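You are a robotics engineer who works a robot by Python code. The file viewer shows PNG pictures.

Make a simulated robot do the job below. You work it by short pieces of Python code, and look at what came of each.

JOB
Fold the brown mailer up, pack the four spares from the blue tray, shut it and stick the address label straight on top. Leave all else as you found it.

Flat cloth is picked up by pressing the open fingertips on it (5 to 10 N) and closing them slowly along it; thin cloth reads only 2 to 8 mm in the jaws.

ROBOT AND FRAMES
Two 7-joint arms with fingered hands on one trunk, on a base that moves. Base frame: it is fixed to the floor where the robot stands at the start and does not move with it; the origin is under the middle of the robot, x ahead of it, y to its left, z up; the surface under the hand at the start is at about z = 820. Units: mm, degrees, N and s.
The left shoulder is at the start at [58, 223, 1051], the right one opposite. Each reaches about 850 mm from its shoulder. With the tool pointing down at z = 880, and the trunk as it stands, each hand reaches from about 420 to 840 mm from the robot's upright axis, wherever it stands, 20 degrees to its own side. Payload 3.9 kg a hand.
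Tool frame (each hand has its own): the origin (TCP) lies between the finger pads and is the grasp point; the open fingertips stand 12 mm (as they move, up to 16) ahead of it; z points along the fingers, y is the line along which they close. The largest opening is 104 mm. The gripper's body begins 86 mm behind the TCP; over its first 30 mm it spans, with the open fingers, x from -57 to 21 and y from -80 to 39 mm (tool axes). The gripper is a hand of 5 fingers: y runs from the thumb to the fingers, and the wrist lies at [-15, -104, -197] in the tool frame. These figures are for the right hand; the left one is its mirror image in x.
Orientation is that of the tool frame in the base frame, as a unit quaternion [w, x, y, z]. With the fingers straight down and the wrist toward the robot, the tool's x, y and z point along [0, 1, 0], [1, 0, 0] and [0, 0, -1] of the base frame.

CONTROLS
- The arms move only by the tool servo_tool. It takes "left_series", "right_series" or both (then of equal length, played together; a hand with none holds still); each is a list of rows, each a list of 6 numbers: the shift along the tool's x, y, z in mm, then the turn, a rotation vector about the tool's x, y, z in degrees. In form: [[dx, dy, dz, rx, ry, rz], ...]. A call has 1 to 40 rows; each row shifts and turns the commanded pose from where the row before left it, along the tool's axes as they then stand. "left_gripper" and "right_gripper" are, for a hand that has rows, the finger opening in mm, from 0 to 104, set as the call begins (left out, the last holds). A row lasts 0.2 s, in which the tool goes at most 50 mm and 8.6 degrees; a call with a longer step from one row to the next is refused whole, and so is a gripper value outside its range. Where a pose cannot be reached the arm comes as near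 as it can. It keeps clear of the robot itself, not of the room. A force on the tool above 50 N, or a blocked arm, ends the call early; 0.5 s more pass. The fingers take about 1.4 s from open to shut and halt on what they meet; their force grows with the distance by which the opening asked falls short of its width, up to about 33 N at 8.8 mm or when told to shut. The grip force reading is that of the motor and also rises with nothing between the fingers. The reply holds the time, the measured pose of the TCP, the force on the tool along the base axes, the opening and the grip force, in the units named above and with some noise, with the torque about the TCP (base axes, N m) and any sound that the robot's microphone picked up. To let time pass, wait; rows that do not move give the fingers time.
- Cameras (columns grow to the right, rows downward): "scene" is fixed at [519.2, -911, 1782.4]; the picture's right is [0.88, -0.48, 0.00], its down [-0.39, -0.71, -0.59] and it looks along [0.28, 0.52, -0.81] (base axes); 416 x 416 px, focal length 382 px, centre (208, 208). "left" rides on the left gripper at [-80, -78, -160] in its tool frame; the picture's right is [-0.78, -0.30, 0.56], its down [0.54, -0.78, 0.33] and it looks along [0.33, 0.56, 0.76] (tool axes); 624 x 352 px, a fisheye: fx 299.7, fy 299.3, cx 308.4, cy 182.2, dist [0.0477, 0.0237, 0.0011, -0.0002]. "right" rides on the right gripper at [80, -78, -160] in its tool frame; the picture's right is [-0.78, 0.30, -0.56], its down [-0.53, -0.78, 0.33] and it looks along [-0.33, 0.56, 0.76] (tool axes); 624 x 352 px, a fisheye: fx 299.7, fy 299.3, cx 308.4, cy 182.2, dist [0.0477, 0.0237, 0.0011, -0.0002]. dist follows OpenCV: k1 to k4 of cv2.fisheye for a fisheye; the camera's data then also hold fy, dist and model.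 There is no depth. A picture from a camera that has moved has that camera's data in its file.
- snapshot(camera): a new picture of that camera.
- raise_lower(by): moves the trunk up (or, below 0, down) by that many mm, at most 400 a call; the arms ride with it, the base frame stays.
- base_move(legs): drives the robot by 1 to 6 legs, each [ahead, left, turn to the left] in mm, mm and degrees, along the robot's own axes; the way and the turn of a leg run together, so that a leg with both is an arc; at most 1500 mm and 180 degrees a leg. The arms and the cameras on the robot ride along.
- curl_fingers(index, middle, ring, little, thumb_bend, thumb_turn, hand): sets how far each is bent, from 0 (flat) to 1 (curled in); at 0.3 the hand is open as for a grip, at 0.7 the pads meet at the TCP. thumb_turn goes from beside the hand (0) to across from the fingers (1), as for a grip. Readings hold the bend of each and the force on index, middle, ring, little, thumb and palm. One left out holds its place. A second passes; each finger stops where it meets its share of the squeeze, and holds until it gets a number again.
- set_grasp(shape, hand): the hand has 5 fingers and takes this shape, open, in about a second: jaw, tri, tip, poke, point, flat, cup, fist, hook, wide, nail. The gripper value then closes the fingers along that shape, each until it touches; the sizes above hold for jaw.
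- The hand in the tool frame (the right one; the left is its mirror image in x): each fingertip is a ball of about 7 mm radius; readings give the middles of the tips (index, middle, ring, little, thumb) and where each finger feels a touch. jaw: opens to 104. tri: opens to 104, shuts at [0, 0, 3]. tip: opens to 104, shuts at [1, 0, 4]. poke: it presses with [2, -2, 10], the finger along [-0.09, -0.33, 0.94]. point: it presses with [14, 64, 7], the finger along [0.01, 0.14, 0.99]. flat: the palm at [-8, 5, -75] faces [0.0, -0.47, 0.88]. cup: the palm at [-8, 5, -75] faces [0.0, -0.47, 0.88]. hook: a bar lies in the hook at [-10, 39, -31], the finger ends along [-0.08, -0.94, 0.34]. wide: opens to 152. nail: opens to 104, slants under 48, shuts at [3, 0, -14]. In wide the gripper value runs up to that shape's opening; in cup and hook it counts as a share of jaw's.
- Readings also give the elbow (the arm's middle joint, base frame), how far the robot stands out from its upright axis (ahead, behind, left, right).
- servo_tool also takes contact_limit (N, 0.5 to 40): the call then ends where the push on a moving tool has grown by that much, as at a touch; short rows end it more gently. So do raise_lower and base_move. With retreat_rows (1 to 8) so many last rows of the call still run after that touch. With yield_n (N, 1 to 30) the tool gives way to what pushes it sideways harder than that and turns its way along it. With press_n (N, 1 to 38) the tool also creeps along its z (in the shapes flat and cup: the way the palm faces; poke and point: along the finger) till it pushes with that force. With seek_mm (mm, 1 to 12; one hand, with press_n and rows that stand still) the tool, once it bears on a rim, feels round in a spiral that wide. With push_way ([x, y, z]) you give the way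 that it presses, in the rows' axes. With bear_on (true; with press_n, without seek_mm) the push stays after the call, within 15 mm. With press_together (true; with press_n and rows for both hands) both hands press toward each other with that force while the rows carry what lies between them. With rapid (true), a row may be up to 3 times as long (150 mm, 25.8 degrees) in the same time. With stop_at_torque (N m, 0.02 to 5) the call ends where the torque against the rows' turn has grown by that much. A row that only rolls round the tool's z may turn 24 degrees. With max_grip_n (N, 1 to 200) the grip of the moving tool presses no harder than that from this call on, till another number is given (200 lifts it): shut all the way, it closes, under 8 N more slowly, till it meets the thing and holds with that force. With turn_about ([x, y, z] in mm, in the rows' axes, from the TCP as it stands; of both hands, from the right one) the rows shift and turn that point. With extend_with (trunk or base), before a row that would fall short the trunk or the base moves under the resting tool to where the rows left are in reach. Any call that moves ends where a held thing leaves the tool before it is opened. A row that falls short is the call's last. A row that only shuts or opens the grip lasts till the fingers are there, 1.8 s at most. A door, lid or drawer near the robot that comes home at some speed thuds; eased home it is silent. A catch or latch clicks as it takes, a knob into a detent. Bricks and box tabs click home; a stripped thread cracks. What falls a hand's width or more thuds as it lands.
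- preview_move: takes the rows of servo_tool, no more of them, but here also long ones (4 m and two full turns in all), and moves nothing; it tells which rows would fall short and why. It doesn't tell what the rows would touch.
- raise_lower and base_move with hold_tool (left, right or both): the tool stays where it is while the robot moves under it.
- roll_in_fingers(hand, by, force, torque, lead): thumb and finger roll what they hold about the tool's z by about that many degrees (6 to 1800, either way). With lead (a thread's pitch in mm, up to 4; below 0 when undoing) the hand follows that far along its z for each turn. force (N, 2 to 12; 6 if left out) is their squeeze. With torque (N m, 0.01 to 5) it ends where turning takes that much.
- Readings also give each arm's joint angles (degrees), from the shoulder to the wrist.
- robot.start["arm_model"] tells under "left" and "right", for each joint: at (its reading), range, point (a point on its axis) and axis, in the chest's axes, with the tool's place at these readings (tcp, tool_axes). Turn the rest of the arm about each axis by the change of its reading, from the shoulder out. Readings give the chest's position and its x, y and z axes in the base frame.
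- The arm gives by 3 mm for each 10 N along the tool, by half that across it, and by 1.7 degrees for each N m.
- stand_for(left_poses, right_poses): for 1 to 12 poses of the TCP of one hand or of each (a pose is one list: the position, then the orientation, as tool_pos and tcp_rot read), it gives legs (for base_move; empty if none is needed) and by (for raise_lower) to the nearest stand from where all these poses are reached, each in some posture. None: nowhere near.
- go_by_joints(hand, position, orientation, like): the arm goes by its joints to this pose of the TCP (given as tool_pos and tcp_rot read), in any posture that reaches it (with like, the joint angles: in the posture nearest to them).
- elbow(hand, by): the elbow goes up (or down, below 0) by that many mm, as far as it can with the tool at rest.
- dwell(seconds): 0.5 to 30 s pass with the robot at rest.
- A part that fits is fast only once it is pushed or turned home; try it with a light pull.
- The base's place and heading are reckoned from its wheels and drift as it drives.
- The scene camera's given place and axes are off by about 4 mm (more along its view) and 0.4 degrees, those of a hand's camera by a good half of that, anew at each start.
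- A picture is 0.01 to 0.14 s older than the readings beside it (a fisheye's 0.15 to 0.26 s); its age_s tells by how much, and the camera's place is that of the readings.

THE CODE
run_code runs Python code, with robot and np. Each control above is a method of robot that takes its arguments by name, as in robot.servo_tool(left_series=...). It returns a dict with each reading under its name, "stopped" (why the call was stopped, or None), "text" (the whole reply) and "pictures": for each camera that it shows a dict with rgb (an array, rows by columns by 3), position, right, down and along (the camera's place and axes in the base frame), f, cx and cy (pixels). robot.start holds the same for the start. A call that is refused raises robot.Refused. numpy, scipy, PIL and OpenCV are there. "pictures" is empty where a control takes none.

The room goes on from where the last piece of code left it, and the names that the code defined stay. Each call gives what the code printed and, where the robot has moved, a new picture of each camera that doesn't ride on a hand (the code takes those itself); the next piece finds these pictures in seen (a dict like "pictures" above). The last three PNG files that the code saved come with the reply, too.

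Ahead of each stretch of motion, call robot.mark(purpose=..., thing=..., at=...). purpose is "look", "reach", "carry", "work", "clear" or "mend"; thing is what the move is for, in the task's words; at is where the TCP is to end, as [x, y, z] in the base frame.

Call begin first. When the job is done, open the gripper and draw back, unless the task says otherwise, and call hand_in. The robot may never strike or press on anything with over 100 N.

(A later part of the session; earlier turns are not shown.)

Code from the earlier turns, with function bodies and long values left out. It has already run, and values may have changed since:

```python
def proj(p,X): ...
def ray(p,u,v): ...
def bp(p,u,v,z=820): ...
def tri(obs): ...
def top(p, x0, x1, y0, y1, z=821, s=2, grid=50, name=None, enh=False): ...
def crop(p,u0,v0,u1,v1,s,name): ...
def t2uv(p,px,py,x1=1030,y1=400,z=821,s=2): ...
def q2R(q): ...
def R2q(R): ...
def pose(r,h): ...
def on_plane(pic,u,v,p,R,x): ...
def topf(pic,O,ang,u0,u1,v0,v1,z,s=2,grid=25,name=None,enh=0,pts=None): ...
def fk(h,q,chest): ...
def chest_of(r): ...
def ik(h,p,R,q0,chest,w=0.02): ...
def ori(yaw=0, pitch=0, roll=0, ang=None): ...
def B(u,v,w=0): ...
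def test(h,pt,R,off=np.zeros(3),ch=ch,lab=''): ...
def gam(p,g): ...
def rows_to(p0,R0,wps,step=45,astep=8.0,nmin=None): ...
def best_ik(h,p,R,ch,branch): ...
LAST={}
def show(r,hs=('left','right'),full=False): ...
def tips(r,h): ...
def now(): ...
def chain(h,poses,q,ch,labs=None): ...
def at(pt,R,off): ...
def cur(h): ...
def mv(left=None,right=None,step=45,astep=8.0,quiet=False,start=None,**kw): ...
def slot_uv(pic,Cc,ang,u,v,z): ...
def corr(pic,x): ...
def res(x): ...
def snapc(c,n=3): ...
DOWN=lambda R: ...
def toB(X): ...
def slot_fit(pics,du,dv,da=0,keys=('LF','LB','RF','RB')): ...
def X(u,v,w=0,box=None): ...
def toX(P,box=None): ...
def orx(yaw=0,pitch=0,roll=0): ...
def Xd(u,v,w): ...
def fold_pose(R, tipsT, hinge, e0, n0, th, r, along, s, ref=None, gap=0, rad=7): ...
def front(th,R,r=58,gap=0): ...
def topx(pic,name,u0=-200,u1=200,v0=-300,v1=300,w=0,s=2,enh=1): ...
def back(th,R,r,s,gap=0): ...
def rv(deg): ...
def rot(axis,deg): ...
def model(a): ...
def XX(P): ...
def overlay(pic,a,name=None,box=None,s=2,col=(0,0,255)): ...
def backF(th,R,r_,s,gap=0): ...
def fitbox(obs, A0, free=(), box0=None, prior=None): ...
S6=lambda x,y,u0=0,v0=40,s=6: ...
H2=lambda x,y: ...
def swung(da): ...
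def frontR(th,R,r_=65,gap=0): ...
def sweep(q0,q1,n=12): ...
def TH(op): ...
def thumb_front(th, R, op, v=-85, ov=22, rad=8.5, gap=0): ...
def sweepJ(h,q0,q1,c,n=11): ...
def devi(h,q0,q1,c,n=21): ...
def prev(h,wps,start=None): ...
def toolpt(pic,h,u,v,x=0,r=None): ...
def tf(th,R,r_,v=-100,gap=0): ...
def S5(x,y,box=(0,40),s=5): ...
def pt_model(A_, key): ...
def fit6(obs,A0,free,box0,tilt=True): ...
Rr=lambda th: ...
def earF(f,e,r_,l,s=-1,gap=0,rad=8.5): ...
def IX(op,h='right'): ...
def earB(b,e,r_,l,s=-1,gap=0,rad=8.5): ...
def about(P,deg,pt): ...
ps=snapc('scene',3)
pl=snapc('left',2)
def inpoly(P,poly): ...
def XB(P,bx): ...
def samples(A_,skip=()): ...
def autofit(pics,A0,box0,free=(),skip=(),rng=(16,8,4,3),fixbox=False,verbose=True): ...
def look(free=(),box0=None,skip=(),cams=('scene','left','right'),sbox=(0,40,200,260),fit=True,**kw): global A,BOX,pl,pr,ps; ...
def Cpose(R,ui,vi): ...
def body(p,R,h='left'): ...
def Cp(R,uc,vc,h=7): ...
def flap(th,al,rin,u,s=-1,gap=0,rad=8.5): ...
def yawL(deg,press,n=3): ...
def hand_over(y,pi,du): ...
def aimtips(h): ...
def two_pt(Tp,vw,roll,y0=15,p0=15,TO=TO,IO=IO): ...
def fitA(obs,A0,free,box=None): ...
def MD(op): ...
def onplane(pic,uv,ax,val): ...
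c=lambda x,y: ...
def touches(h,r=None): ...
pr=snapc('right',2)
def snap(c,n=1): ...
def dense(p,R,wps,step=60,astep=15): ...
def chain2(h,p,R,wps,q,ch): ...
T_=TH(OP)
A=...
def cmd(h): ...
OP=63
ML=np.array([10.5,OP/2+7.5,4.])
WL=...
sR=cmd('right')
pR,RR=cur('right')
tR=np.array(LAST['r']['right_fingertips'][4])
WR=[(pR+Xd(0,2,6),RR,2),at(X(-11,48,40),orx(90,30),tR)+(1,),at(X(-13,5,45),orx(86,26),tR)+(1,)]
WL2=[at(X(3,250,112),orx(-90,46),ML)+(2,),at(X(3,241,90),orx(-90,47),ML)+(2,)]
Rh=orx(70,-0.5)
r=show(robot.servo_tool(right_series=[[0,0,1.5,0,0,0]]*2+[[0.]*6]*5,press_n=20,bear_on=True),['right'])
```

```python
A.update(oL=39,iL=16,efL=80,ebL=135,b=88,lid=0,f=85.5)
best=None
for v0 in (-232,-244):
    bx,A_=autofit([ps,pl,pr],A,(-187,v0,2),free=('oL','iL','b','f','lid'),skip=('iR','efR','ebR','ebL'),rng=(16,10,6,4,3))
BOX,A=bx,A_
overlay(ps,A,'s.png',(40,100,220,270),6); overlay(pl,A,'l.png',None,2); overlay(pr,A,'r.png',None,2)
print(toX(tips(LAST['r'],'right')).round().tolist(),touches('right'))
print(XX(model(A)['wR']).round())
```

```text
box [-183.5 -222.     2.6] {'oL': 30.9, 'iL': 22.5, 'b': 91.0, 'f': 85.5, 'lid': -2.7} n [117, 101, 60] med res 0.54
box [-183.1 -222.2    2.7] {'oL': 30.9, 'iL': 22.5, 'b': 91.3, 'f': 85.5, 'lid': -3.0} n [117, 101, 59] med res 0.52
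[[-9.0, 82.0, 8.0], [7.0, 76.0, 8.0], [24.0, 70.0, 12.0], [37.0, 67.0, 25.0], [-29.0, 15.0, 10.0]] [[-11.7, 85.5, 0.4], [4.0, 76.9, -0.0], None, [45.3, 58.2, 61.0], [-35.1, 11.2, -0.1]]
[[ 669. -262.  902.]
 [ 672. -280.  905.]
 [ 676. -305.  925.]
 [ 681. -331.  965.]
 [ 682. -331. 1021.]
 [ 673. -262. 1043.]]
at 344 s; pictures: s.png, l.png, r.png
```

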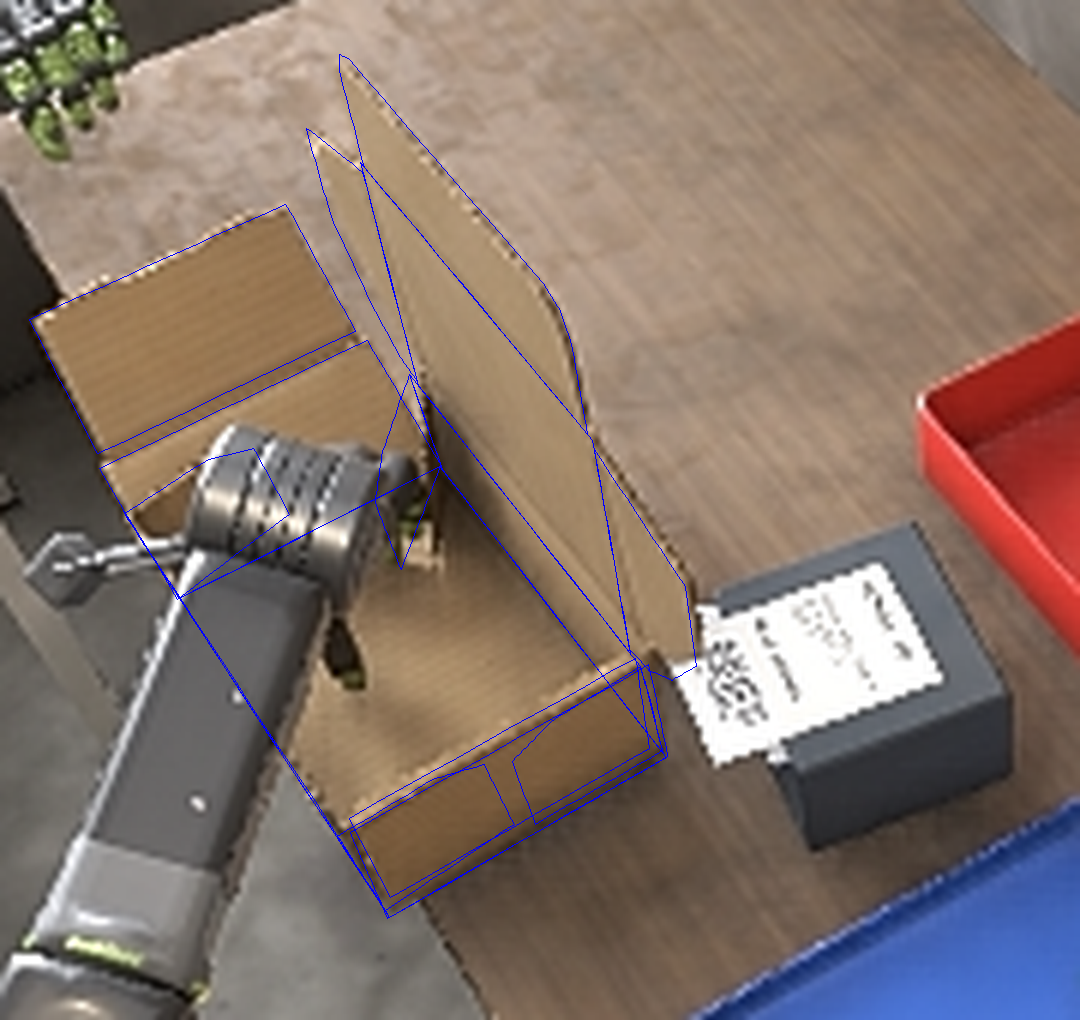

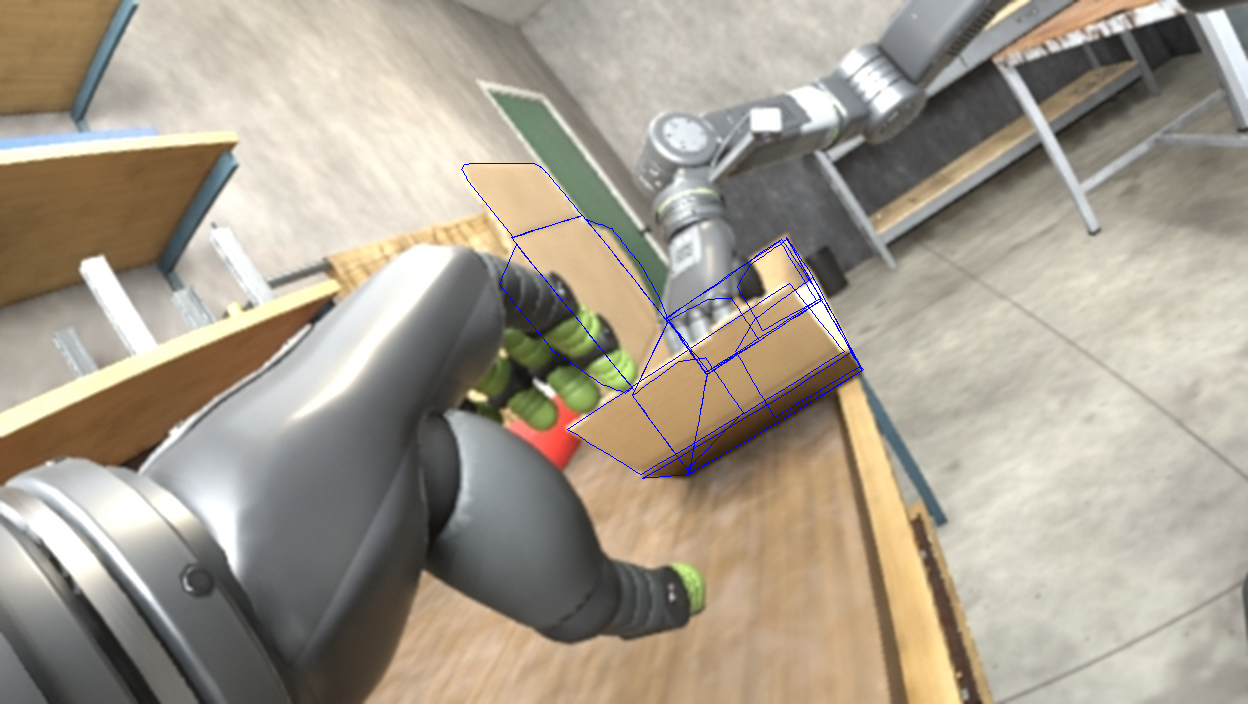

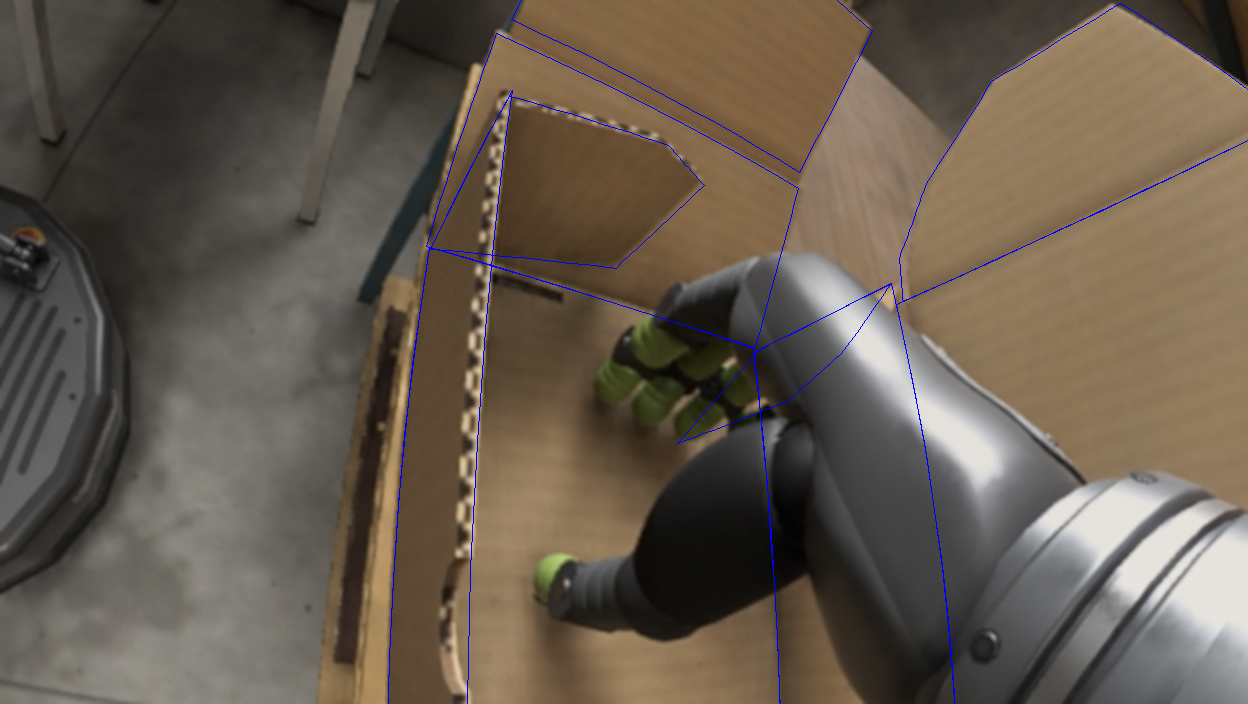

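```python
_mv=mv
class Stop(Exception): pass
def mv(*a,ok=False,**k):
    r=_mv(*a,**k)
    if r['stopped'] and not ok: raise Stop(r['stopped'])
    return r
Rp=orx(-90,36.5); c=flap(31,22.5,57,-8,1,rad=0)
zb=np.array([0,np.cos(np.radians(53.5)),np.sin(np.radians(53.5))])
WL=[(XX(c+zb*55+[0,12,0]),orx(-90,39),2),(XX(c+zb*34),Rp,1),(XX(c+zb*3),Rp,3)]
prev('left',WL)
robot.mark(purpose='mend',thing='left inner panel (to draw the mailer back)',at=WL[-1][0].round().tolist())
r=mv(left=WL,left_gripper=36); print(touches('left'))
r=show(robot.servo_tool(left_series=[[0.]*6],left_gripper=0,max_grip_n=12),['left']); print(touches('left'))
look(free=('oL','iL'),skip=('iR','efR','ebR','ebL'),sbox=(20,80,220,290),rng=(6,4,3))
```

```text
every row is in reach
left fingertips at the last pose, as now bent (base frame): [[539.0, 26.0, 935.0], [556.0, 27.0, 936.0], [572.0, 32.0, 939.0], [586.0, 40.0, 951.0], [536.0, 89.0, 889.0]]
t 345.9 stopped: None
  left pos [539.1  58.8 915.5] B [-203.9    5.9   93. ] F [-0.1, -0.2, 0.0] T [-0.03, 0.01, -0.04] w 34.6 ff [0.0, 0.1, 0.1, 0.0, 0.0, 0.1] q [114, 50, -121, 85, 6, 48, 80] elb [269.4, 392.9, 1108.3]
  extra {'right_still pressing with': 20, 'right_touch': [[10.3, 37.6, 11.1], [-8.0, 33.7, 11.4], None, [-53.9, 32.1, -49.0], [3.6, -40.4, 12.2]], "left joints allow a turn about the tool's z of": [300.0, -240.0], 'stops so far': 1}
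   err left [-1.9  0.1  0.1] 0.1
[]
t 347.7 stopped: None
  left pos [539.2  58.7 915.4] B [-203.8    5.8   92.9] F [-1.4, 0.6, 0.1] T [0.02, -0.08, -0.05] w 0.1 ff [3.9, 0.7, 3.3, 1.0, 9.3, 0.0] q [114, 49, -121, 85, 6, 49, 80] elb [269.4, 392.9, 1108.3]
  extra {'left_mean force': [-0.13, 0.33, 0.07], 'left_touch': [[-5.5, -0.2, 5.0], [11.0, -0.8, 3.8], [27.9, -0.2, 0.7], [43.9, -0.6, -11.6], [-0.3, -3.7, 2.9]], 'right_mean force': [-1.76, -0.94, 20.28], 'right_still pressing with': 20, 'right_touch': [None, [-8.2, 34.1, 11.6], None, [-53.5, 32.3, -47.9], [4.4, -41.2, 12.7]], "left joints allow a turn about the tool's z of": [300.0, -240.0], 'stops so far': 1}
[[-15.3, 225.9, 88.7], [1.2, 227.1, 89.4], [18.1, 228.4, 92.3], [34.1, 236.1, 102.0], [-10.1, 230.0, 88.4]]
box [-183.3 -222.2    2.7] {'oL': 31.5, 'iL': 18.7} n [113, 103, 59] med res 0.5
L [[-16.0, 222.0, 93.0], [2.0, 222.0, 94.0], [18.0, 225.0, 96.0], [33.0, 233.0, 106.0], [-10.0, 234.0, 85.0]]
R [[-7.0, 80.0, 9.0], [7.0, 77.0, 8.0], [24.0, 70.0, 12.0], [38.0, 66.0, 25.0], [-29.0, 14.0, 8.0]]
at 348 s; pictures: scene, s.png, l.png, r.png
```

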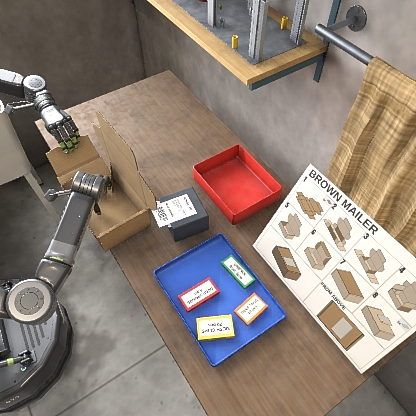

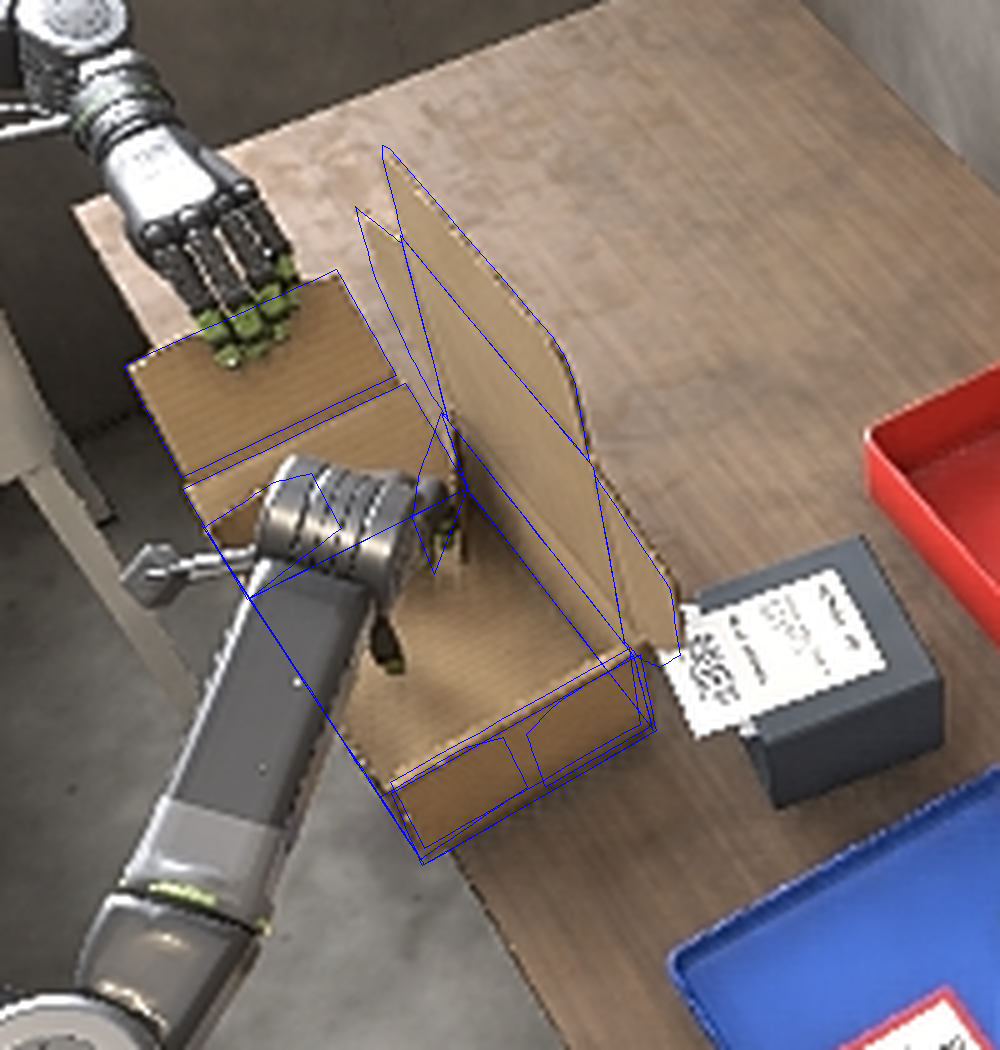

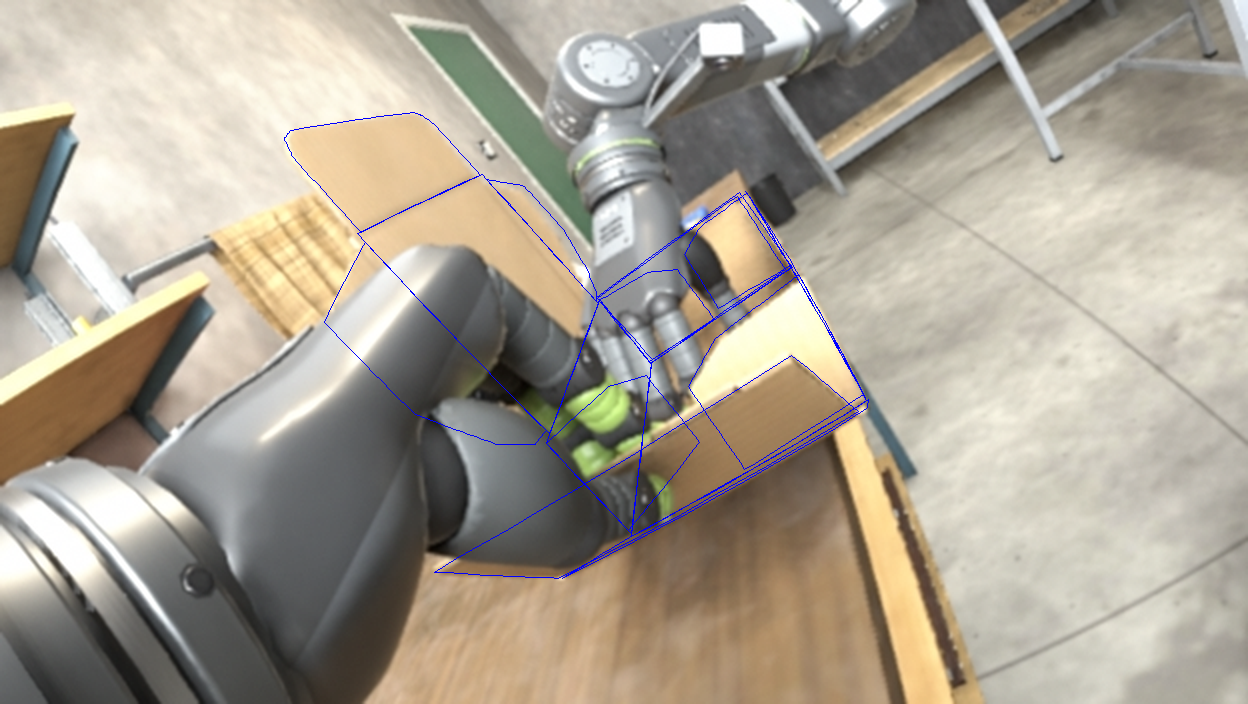

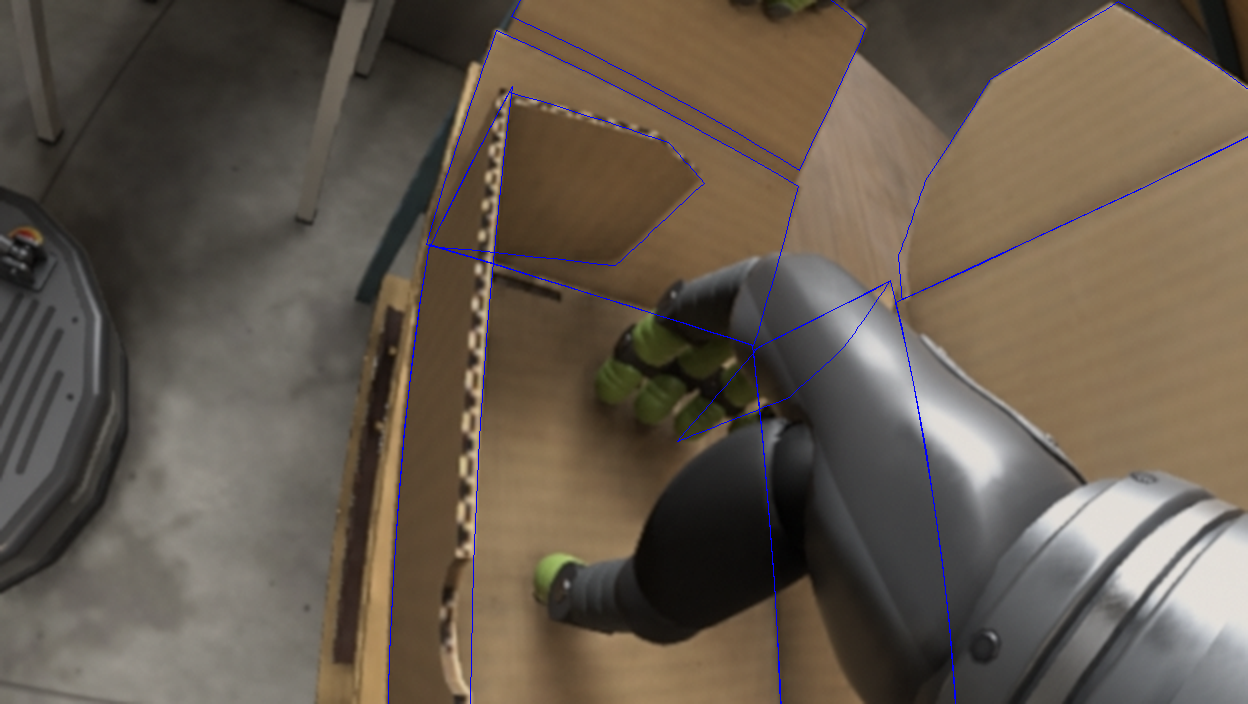

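```python
sR=cmd('right'); pR,RR=cur('right'); pL,RL=cur('left')
dV=B(-2,92,2)-B(0,0,0)
robot.mark(purpose='mend',thing='mailer (draw it back from the label)',at=(pL+dV).round().tolist())
r=mv(right=[(pR+[0,0,11],RR,3)],left=[(pL,RL,3),(pL+dV*0.5,RL,3),(pL+dV,RL,3)],start={'right':sR}); print(touches('left'),touches('right'))
BOX=(BOX[0]-2,BOX[1]+92,BOX[2]); A.update(ebL=78,efL=77)
look(free=('oL','iL','efL','ebL','b','lid'),skip=('iR','efR','ebR'),sbox=(0,60,200,280),rng=(12,8,4,3))
```

```text
cmd offset right [ -0.4  -0.7 -11.3  -0.1   1.1   0.2]
t 350.5 stopped: None
  left pos [529.6 148.8 917.9] B [-205.4   96.4   95.4] F [-0.1, -1.1, -0.3] T [0.0, -0.08, -0.03] w 0.1 ff [7.0, 1.0, 3.0, 0.1, 11.2, 0.1] q [115, 58, -122, 80, 2, 61, 80] elb [230.9, 423.2, 1100.8]
  right pos [ 558.4 -121.1  844.9] B [-200.6 -175.    22.4] F [0.2, 0.2, -0.2] T [-0.02, 0.0, 0.0] w 55.7 ff [0.1, 0.1, 0.1, 0.0, 0.1, 0.0] q [82, 29, -65, 84, 88, -70, -28] elb [334.5, -436.0, 974.3]
  extra {'left_touch': [[-5.8, 1.7, 4.6], [10.4, -0.3, 4.0], [26.7, -0.8, 1.2], None, [-0.1, -2.2, 2.7]], "left joints allow a turn about the tool's z of": [290.0, -50.0], "right joints allow a turn about the tool's z of": [210.0, -80.0], 'stops so far': 1}
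   err left [ 0.5 -1.4  0.5] 0.2
   err right [ 0.5  0.1 -0.7] 0.6
[[-13.0, 315.1, 92.7], [3.2, 317.1, 92.0], [19.5, 319.2, 93.9], None, [-7.3, 319.4, 91.9]] []
box [-171.6 -125.1    6.4] {'oL': 33.9, 'iL': 17.9, 'efL': 79.4, 'ebL': 86.3, 'b': 92.0, 'lid': -5.7} n [135, 113, 40] med res 0.57
L [[-14.0, 216.0, 96.0], [1.0, 217.0, 97.0], [18.0, 218.0, 97.0], [34.0, 226.0, 107.0], [-9.0, 228.0, 89.0]]
R [[-24.0, -12.0, 18.0], [-9.0, -20.0, 18.0], [7.0, -27.0, 22.0], [20.0, -30.0, 35.0], [-50.0, -79.0, 19.0]]
at 351 s; pictures: scene, s.png, l.png, r.png
```

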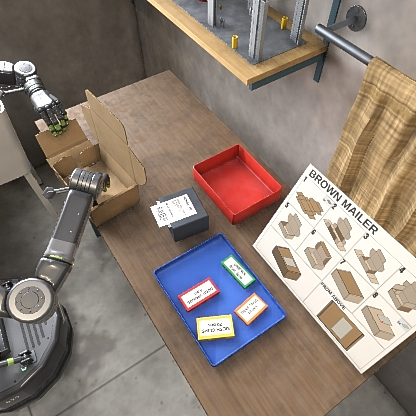

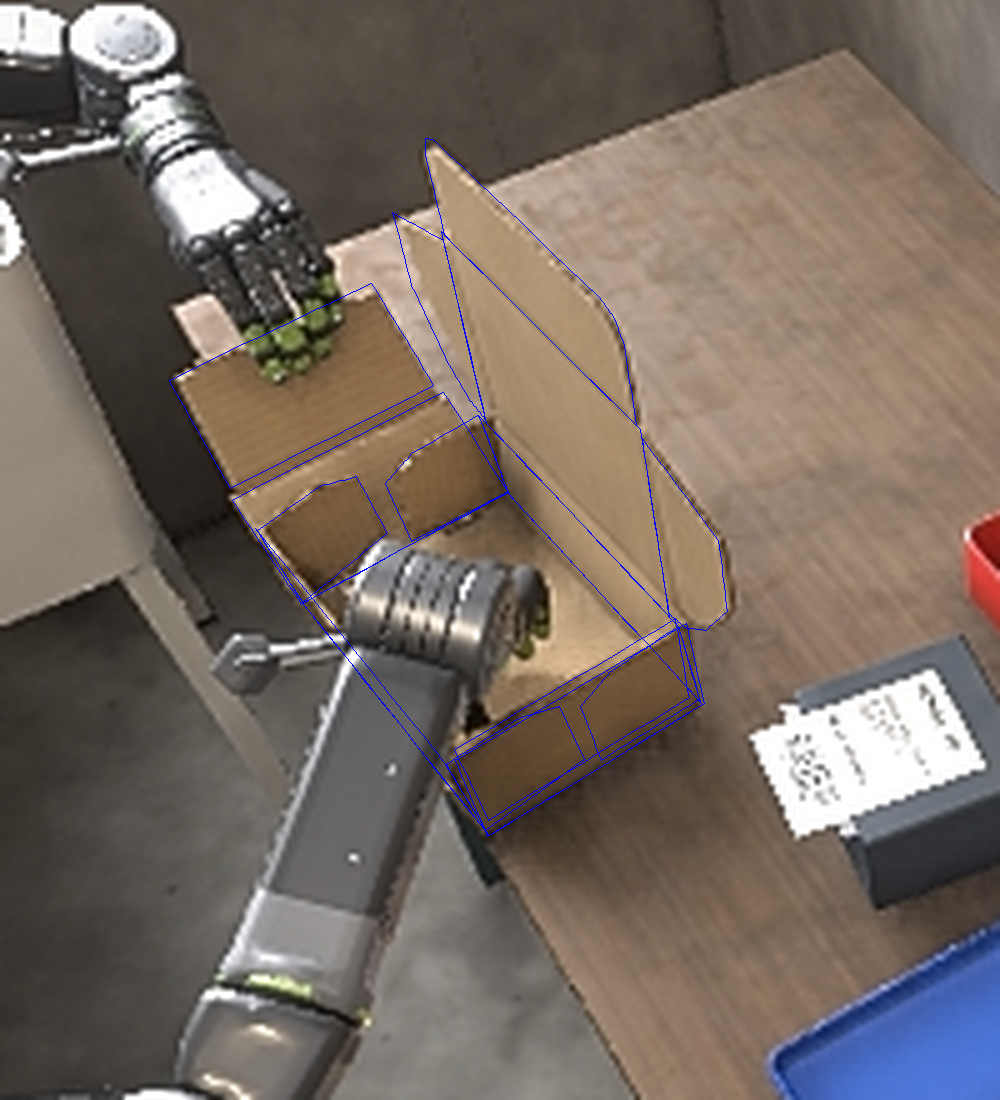

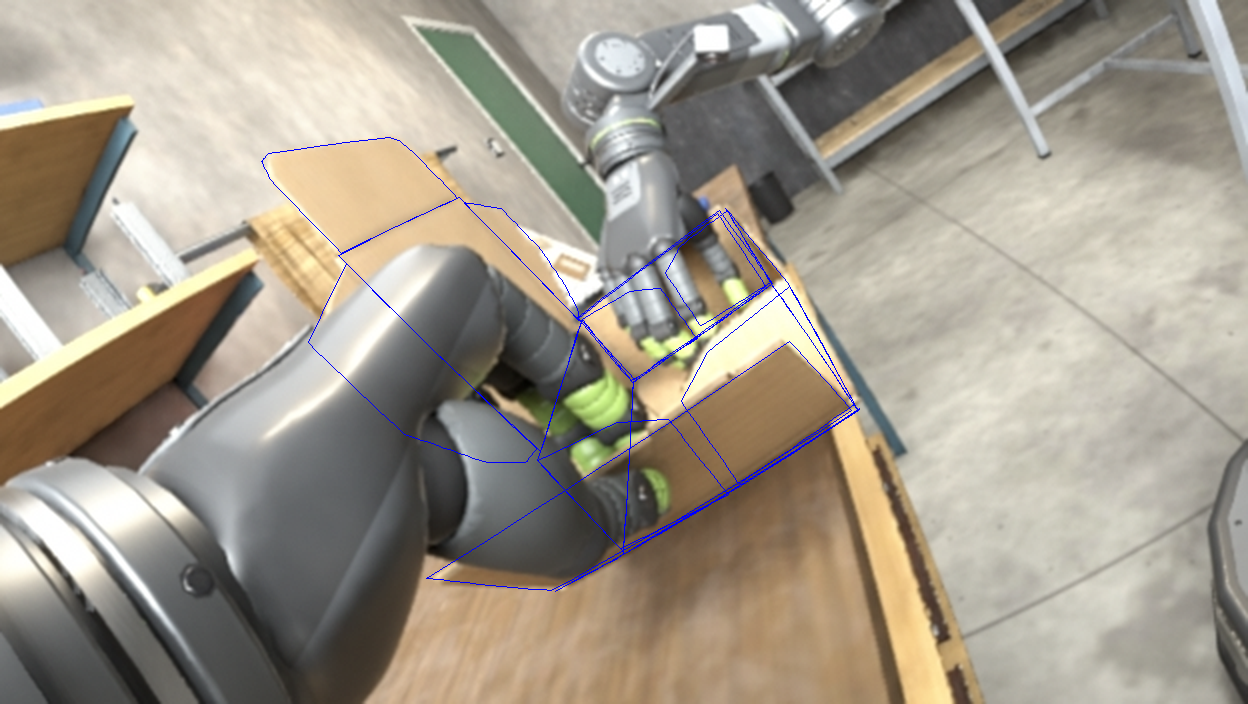

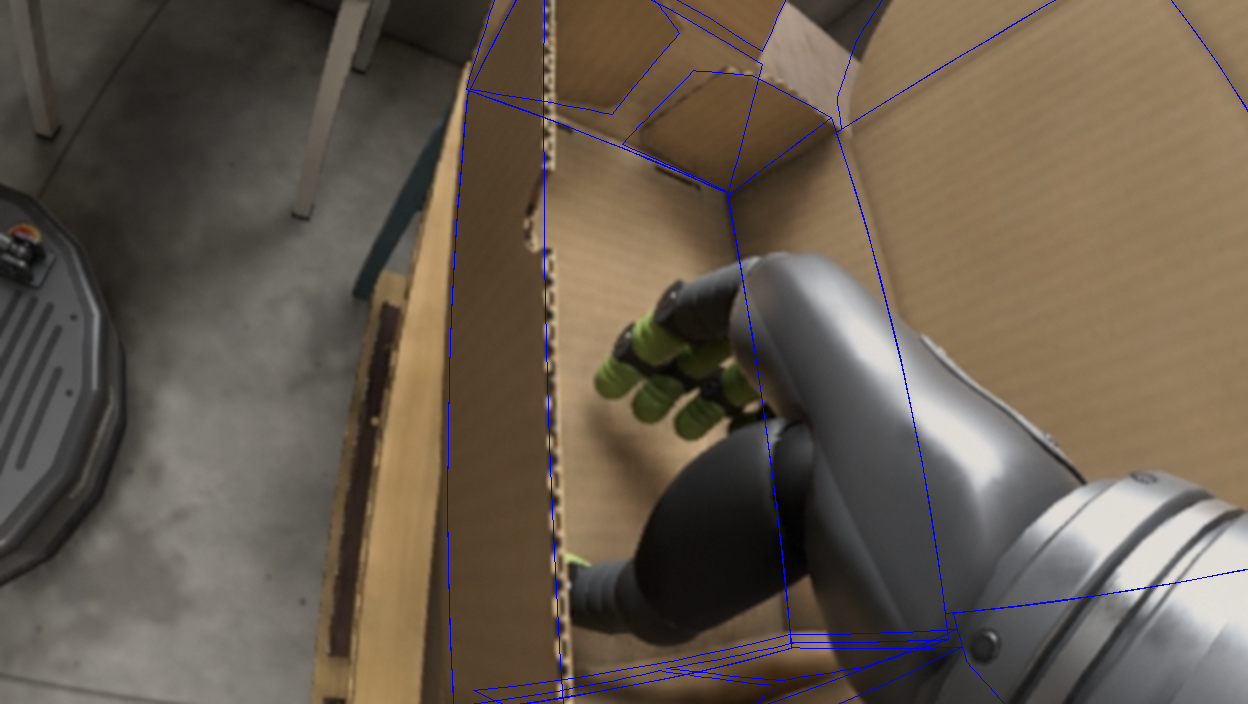

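```python
robot.mark(purpose='work',thing='hold the mailer base down',at=X(-10,-48,12).round().tolist())
r=mv(right=[(X(-10,-48,17),orx(68,-0.5),2),(X(-10,-48,14.5),orx(68,-0.5),1)])
r=show(robot.servo_tool(right_series=[[0,0,1.5,0,0,0]]*2+[[0.]*6]*5,press_n=20,bear_on=True),['right']); print(touches('right'))
assert not r['stopped']
pL,RL=cur('left')
WL=[(pL,RL,2),at(X(3,218,137),orx(-90,41),ML)+(1,),at(X(3,250,128),orx(-90,45),ML)+(1,),at(X(3,247,93),orx(-90,47),ML)+(2,)]
W3=[at(XX(flap(th,al,55,3,1,gap=g,rad=9)),orx(-90,pt),ML)+(2,) for th,al,g,pt in ((34,22,5,47),(43,31,2,47),(54,36,0,46),(66,37,0,44))]
prev('left',WL+W3)
robot.mark(purpose='reach',thing='left inner panel of the mailer',at=WL[-1][0].round().tolist())
r=mv(left=WL,left_gripper=OP,max_grip_n=200); print(touches('left'))
robot.mark(purpose='work',thing='left side wall of the mailer',at=W3[-1][0].round().tolist())
r=mv(left=W3); print(touches('left'))
A.update(oL=66,iL=37,efL=86,ebL=86,b=88,lid=-1)
look(free=('oL','iL','b','lid'),skip=('iR','efR','ebR'),sbox=(0,60,200,280),rng=(12,8,4,3))
```

```text
t 351.4 stopped: None
  right pos [ 584.5 -118.3  837.1] B [-174.3 -174.6   14.6] F [-0.6, -0.3, 0.0] T [0.0, -0.02, 0.0] w 55.8 ff [0.4, 0.0, 0.0, 0.0, 0.1, 0.1] q [83, 24, -64, 72, 92, -73, -38] elb [344.5, -410.5, 978.2]
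  extra {'left_touch': [[-6.0, 0.5, 5.8], [10.2, 0.9, 4.0], [26.6, -0.8, 1.4], None, [0.1, -2.4, 2.9]], 'right_touch': [[9.7, 38.0, 11.3], None, None, None, None], "right joints allow a turn about the tool's z of": [190.0, -60.0], 'stops so far': 1}
   err right [ 1.9 -0.5  0.1] 0.1
t 353.4 stopped: None
  right pos [ 583.7 -116.9  834.7] B [-175.  -173.1   12.2] F [-0.6, -1.0, 18.9] T [0.11, 0.02, 0.04] w 55.9 ff [3.4, 8.1, 0.0, 0.0, 7.7, 0.0] q [82, 24, -64, 72, 91, -72, -38] elb [344.8, -408.0, 975.1]
  extra {'left_mean force': [0.7, -1.05, -1.18], 'left_touch': [[-6.7, 0.8, 5.5], [10.3, -0.3, 3.9], [27.3, -0.5, 1.0], [41.2, -2.2, -12.3], [0.5, -2.1, 2.6]], 'right_mean force': [-0.67, -0.74, 20.38], 'right_still pressing with': 20, 'right_touch': [[10.2, 37.5, 11.6], [-8.7, 34.3, 11.3], None, None, [4.2, -41.8, 12.0]], "right joints allow a turn about the tool's z of": [190.0, -60.0], 'stops so far': 1}
[[-4.1, -8.8, 0.5], [12.3, -18.8, 1.0], None, None, [-28.1, -84.6, 0.1]]
every row is in reach
left fingertips at the last pose, as now bent (base frame): [[537.0, 100.0, 935.0], [553.0, 102.0, 935.0], [568.0, 110.0, 935.0], [581.0, 122.0, 944.0], [540.0, 111.0, 926.0]]
t 357.2 stopped: None
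  left pos [520.8 201.6 890.1] B [-209.5  149.7   67.6] F [0.9, 0.7, 0.2] T [0.01, 0.01, 0.0] w 64.8 ff [0.0, 0.0, 0.0, 0.1, 0.1, 0.0] q [106, 63, -121, 75, 12, 69, 68] elb [212.2, 439.4, 1065.1]
  extra {'right_still pressing with': 20, 'right_touch': [[10.1, 38.1, 12.1], [-8.1, 33.4, 11.7], None, None, [3.9, -40.7, 11.7]], "left joints allow a turn about the tool's z of": [270.0, -60.0], 'stops so far': 1}
   err left [0.3 0.8 0.4] 0.5
[]
t 359.4 stopped: None
  left pos [539.2 106.9 933.2] B [-199.5   53.8  110.7] F [0.5, 1.1, 0.2] T [-0.05, -0.03, -0.02] w 64.9 ff [0.6, 0.0, 0.1, 0.0, 0.1, 0.0] q [114, 57, -121, 85, 12, 53, 75] elb [243.0, 414.7, 1092.5]
  extra {'left_touch': [[-9.3, 41.0, 12.7], None, None, None, None], 'right_still pressing with': 20, 'right_touch': [[10.4, 36.6, 12.4], [-8.1, 35.0, 12.2], None, None, [3.6, -40.5, 12.2]], "left joints allow a turn about the tool's z of": [290.0, -240.0], 'stops so far': 1}
   err left [-0.6  1.3  0.5] 0.3
[[-17.3, 142.5, 129.9], None, None, None, None]
box [-174.2 -129.2    5.7] {'oL': 71.2, 'iL': 23.1, 'b': 86.4, 'lid': 3.9} n [146, 85, 40] med res 0.49
L [[-13.0, 155.0, 134.0], [3.0, 155.0, 136.0], [21.0, 157.0, 138.0], [35.0, 164.0, 147.0], [-7.0, 211.0, 81.0]]
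R [[2.0, -9.0, 9.0], [18.0, -14.0, 8.0], [34.0, -20.0, 12.0], [48.0, -22.0, 25.0], [-19.0, -76.0, 8.0]]
at 359 s; pictures: scene, s.png, l.png, r.png
```

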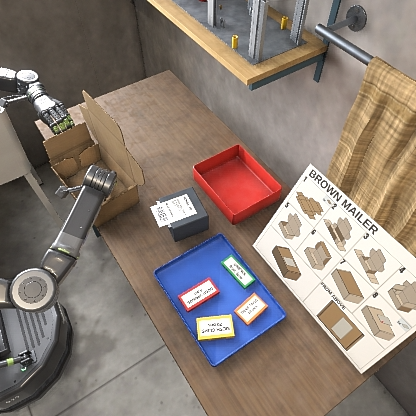

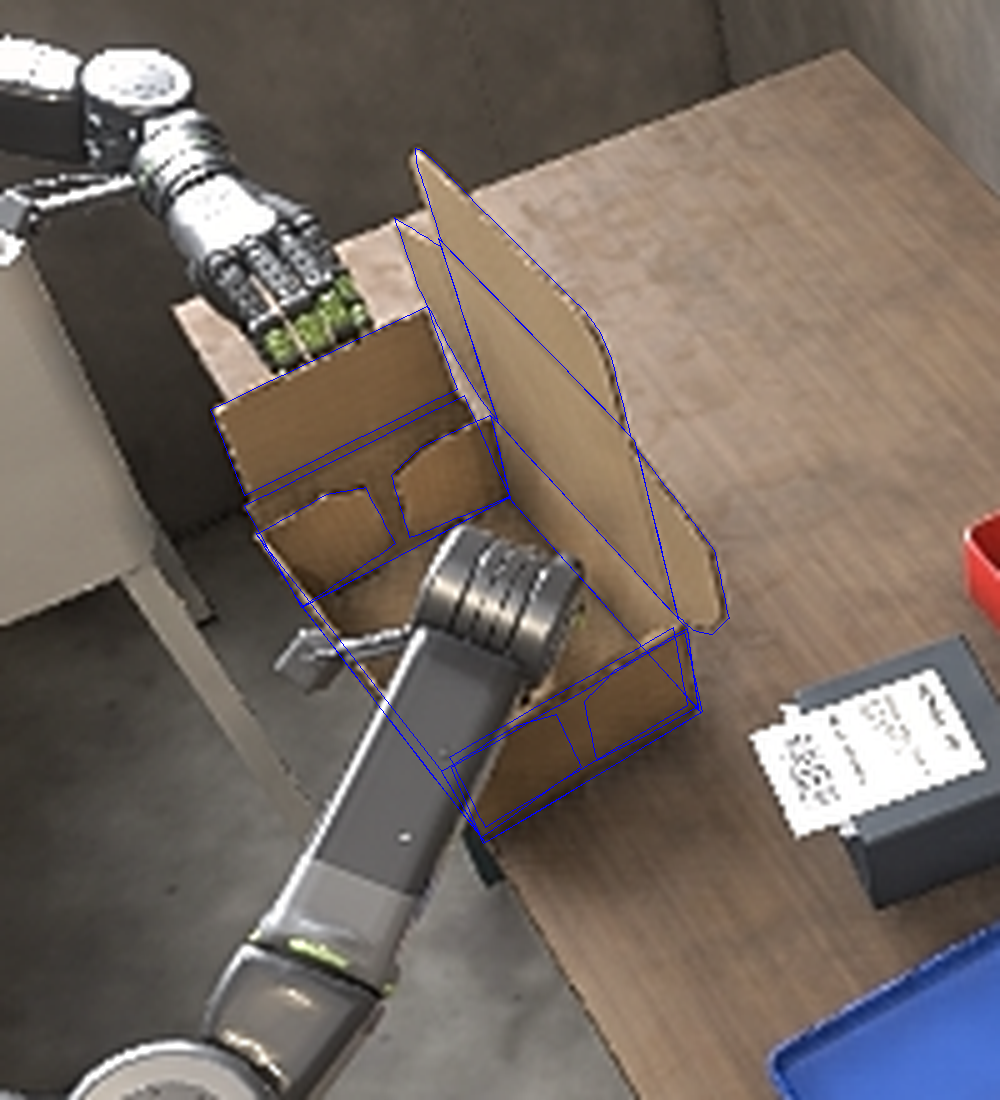

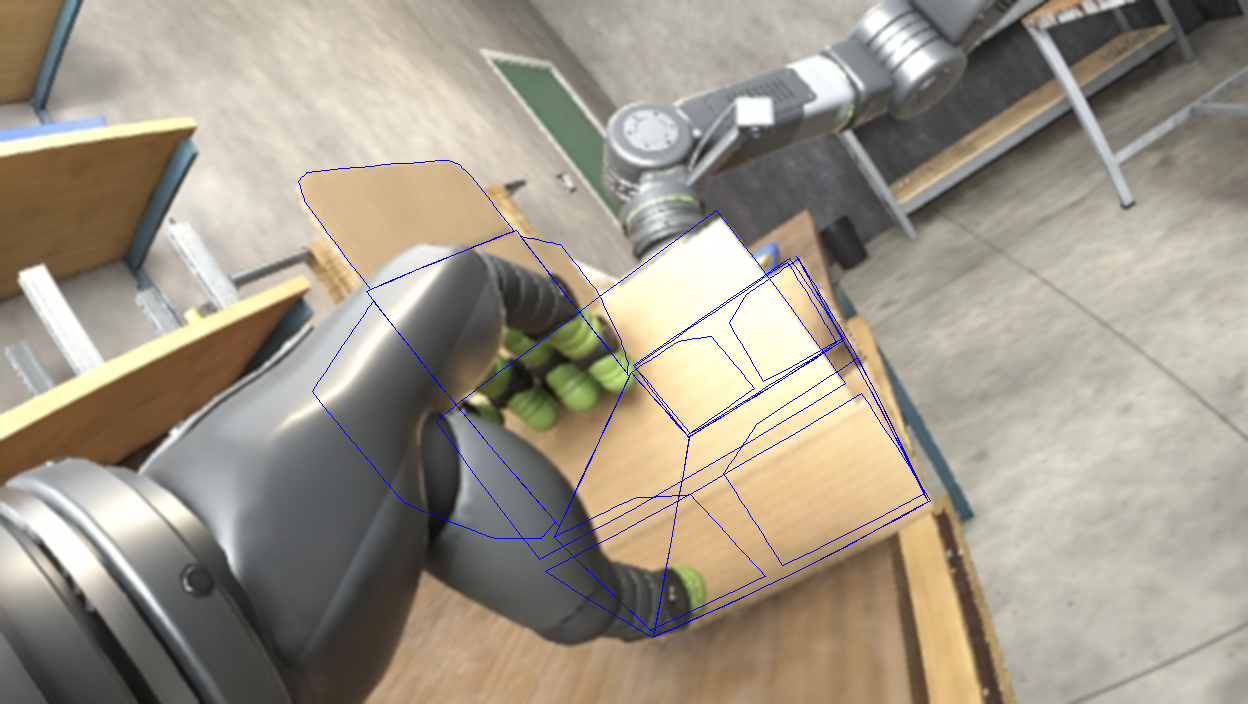

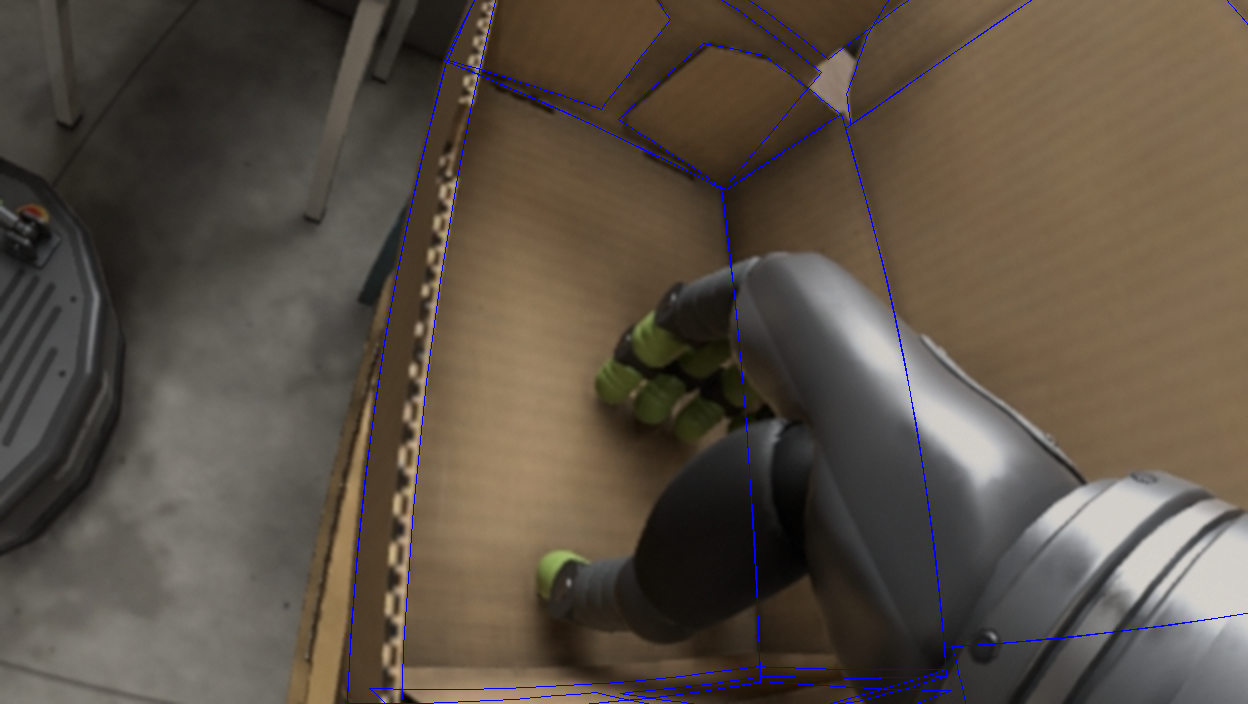

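```python
BOX=(-173.5,-128,5.9)
OP=72; ML=np.array([10.5,OP/2+7.5,4.])
W4=[at(XX(flap(th,al,55,5,1,rad=rd)),orx(-90,pt),ML)+(n,) for th,al,rd,pt,n in ((80,26,11.5,42,2),(90,34,11.5,39,2),(91,48,11.5,35,2),(91,63,11,30,2),(91,78,10.5,26,2),(91,92,10,22,2),(90,104,9.5,20,2))]
W4.append(W4[-1][:2]+(1,))
for w in W4: print(toX(w[0]+w[1]@ML).round(),toX(w[0]+w[1]@TH(OP)).round())
prev('left',W4)
robot.mark(purpose='work',thing='left side wall of the mailer (roll it over)',at=W4[-1][0].round().tolist())
r=mv(left=W4,left_gripper=OP); print(touches('left'),r['left_fingertips'])
A.update(oL=90,iL=104,efL=90,ebL=90,b=87,lid=2)
look(fit=False,sbox=(0,60,200,280))
```

```text
[  5. 128. 141.] [ -5. 195.  84.]
[  5.  96. 137.] [ -5. 165.  84.]
[  5.  81. 130.] [ -5. 154.  81.]
[  5.  69. 119.] [ -5. 146.  77.]
[  5.  61. 105.] [ -5. 141.  68.]
[ 5. 57. 91.] [ -5. 139.  60.]
[ 5. 58. 79.] [ -5. 141.  51.]
[ 5. 58. 79.] [ -5. 141.  51.]
every row is in reach
left fingertips at the last pose, as now bent (base frame): [[559.0, -12.0, 899.0], [575.0, -10.0, 901.0], [592.0, -5.0, 904.0], [607.0, 0.0, 916.0], [551.0, 61.0, 874.0]]
t 362.7 stopped: None
  left pos [557.8  26.1 891.1] B [-188.1  -28.4   68.6] F [-0.3, 0.3, 1.7] T [-0.07, -0.05, 0.02] w 74.3 ff [0.0, 1.6, 0.0, 0.1, 0.0, 0.0] q [123, 38, -130, 85, -4, 39, 96] elb [303.0, 342.3, 1145.4]
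  extra {'left_touch': [None, [11.2, 44.7, 11.9], None, None, None], 'right_still pressing with': 20, 'right_touch': [[10.2, 37.3, 12.7], [-8.5, 34.8, 11.7], None, None, [4.3, -39.4, 11.9]], "left joints allow a turn about the tool's z of": [310.0, -40.0], 'stops so far': 1}
   err left [1.1 0.8 0.7] 0.3
[None, [7.0, 54.6, 72.9], None, None, None] [[-6.2, 42.7, 4.3], [10.7, 44.7, 4.3], [28.6, 42.4, 0.3], [43.1, 43.1, -12.6], [0.0, -44.4, 3.5]]
L [[-10.0, 59.0, 79.0], [6.0, 57.0, 80.0], [24.0, 61.0, 83.0], [39.0, 65.0, 95.0], [-4.0, 141.0, 50.0]]
R [[2.0, -10.0, 9.0], [18.0, -16.0, 8.0], [34.0, -21.0, 12.0], [48.0, -23.0, 25.0], [-18.0, -78.0, 9.0]]
at 363 s; pictures: scene, s.png, l.png, r.png
```

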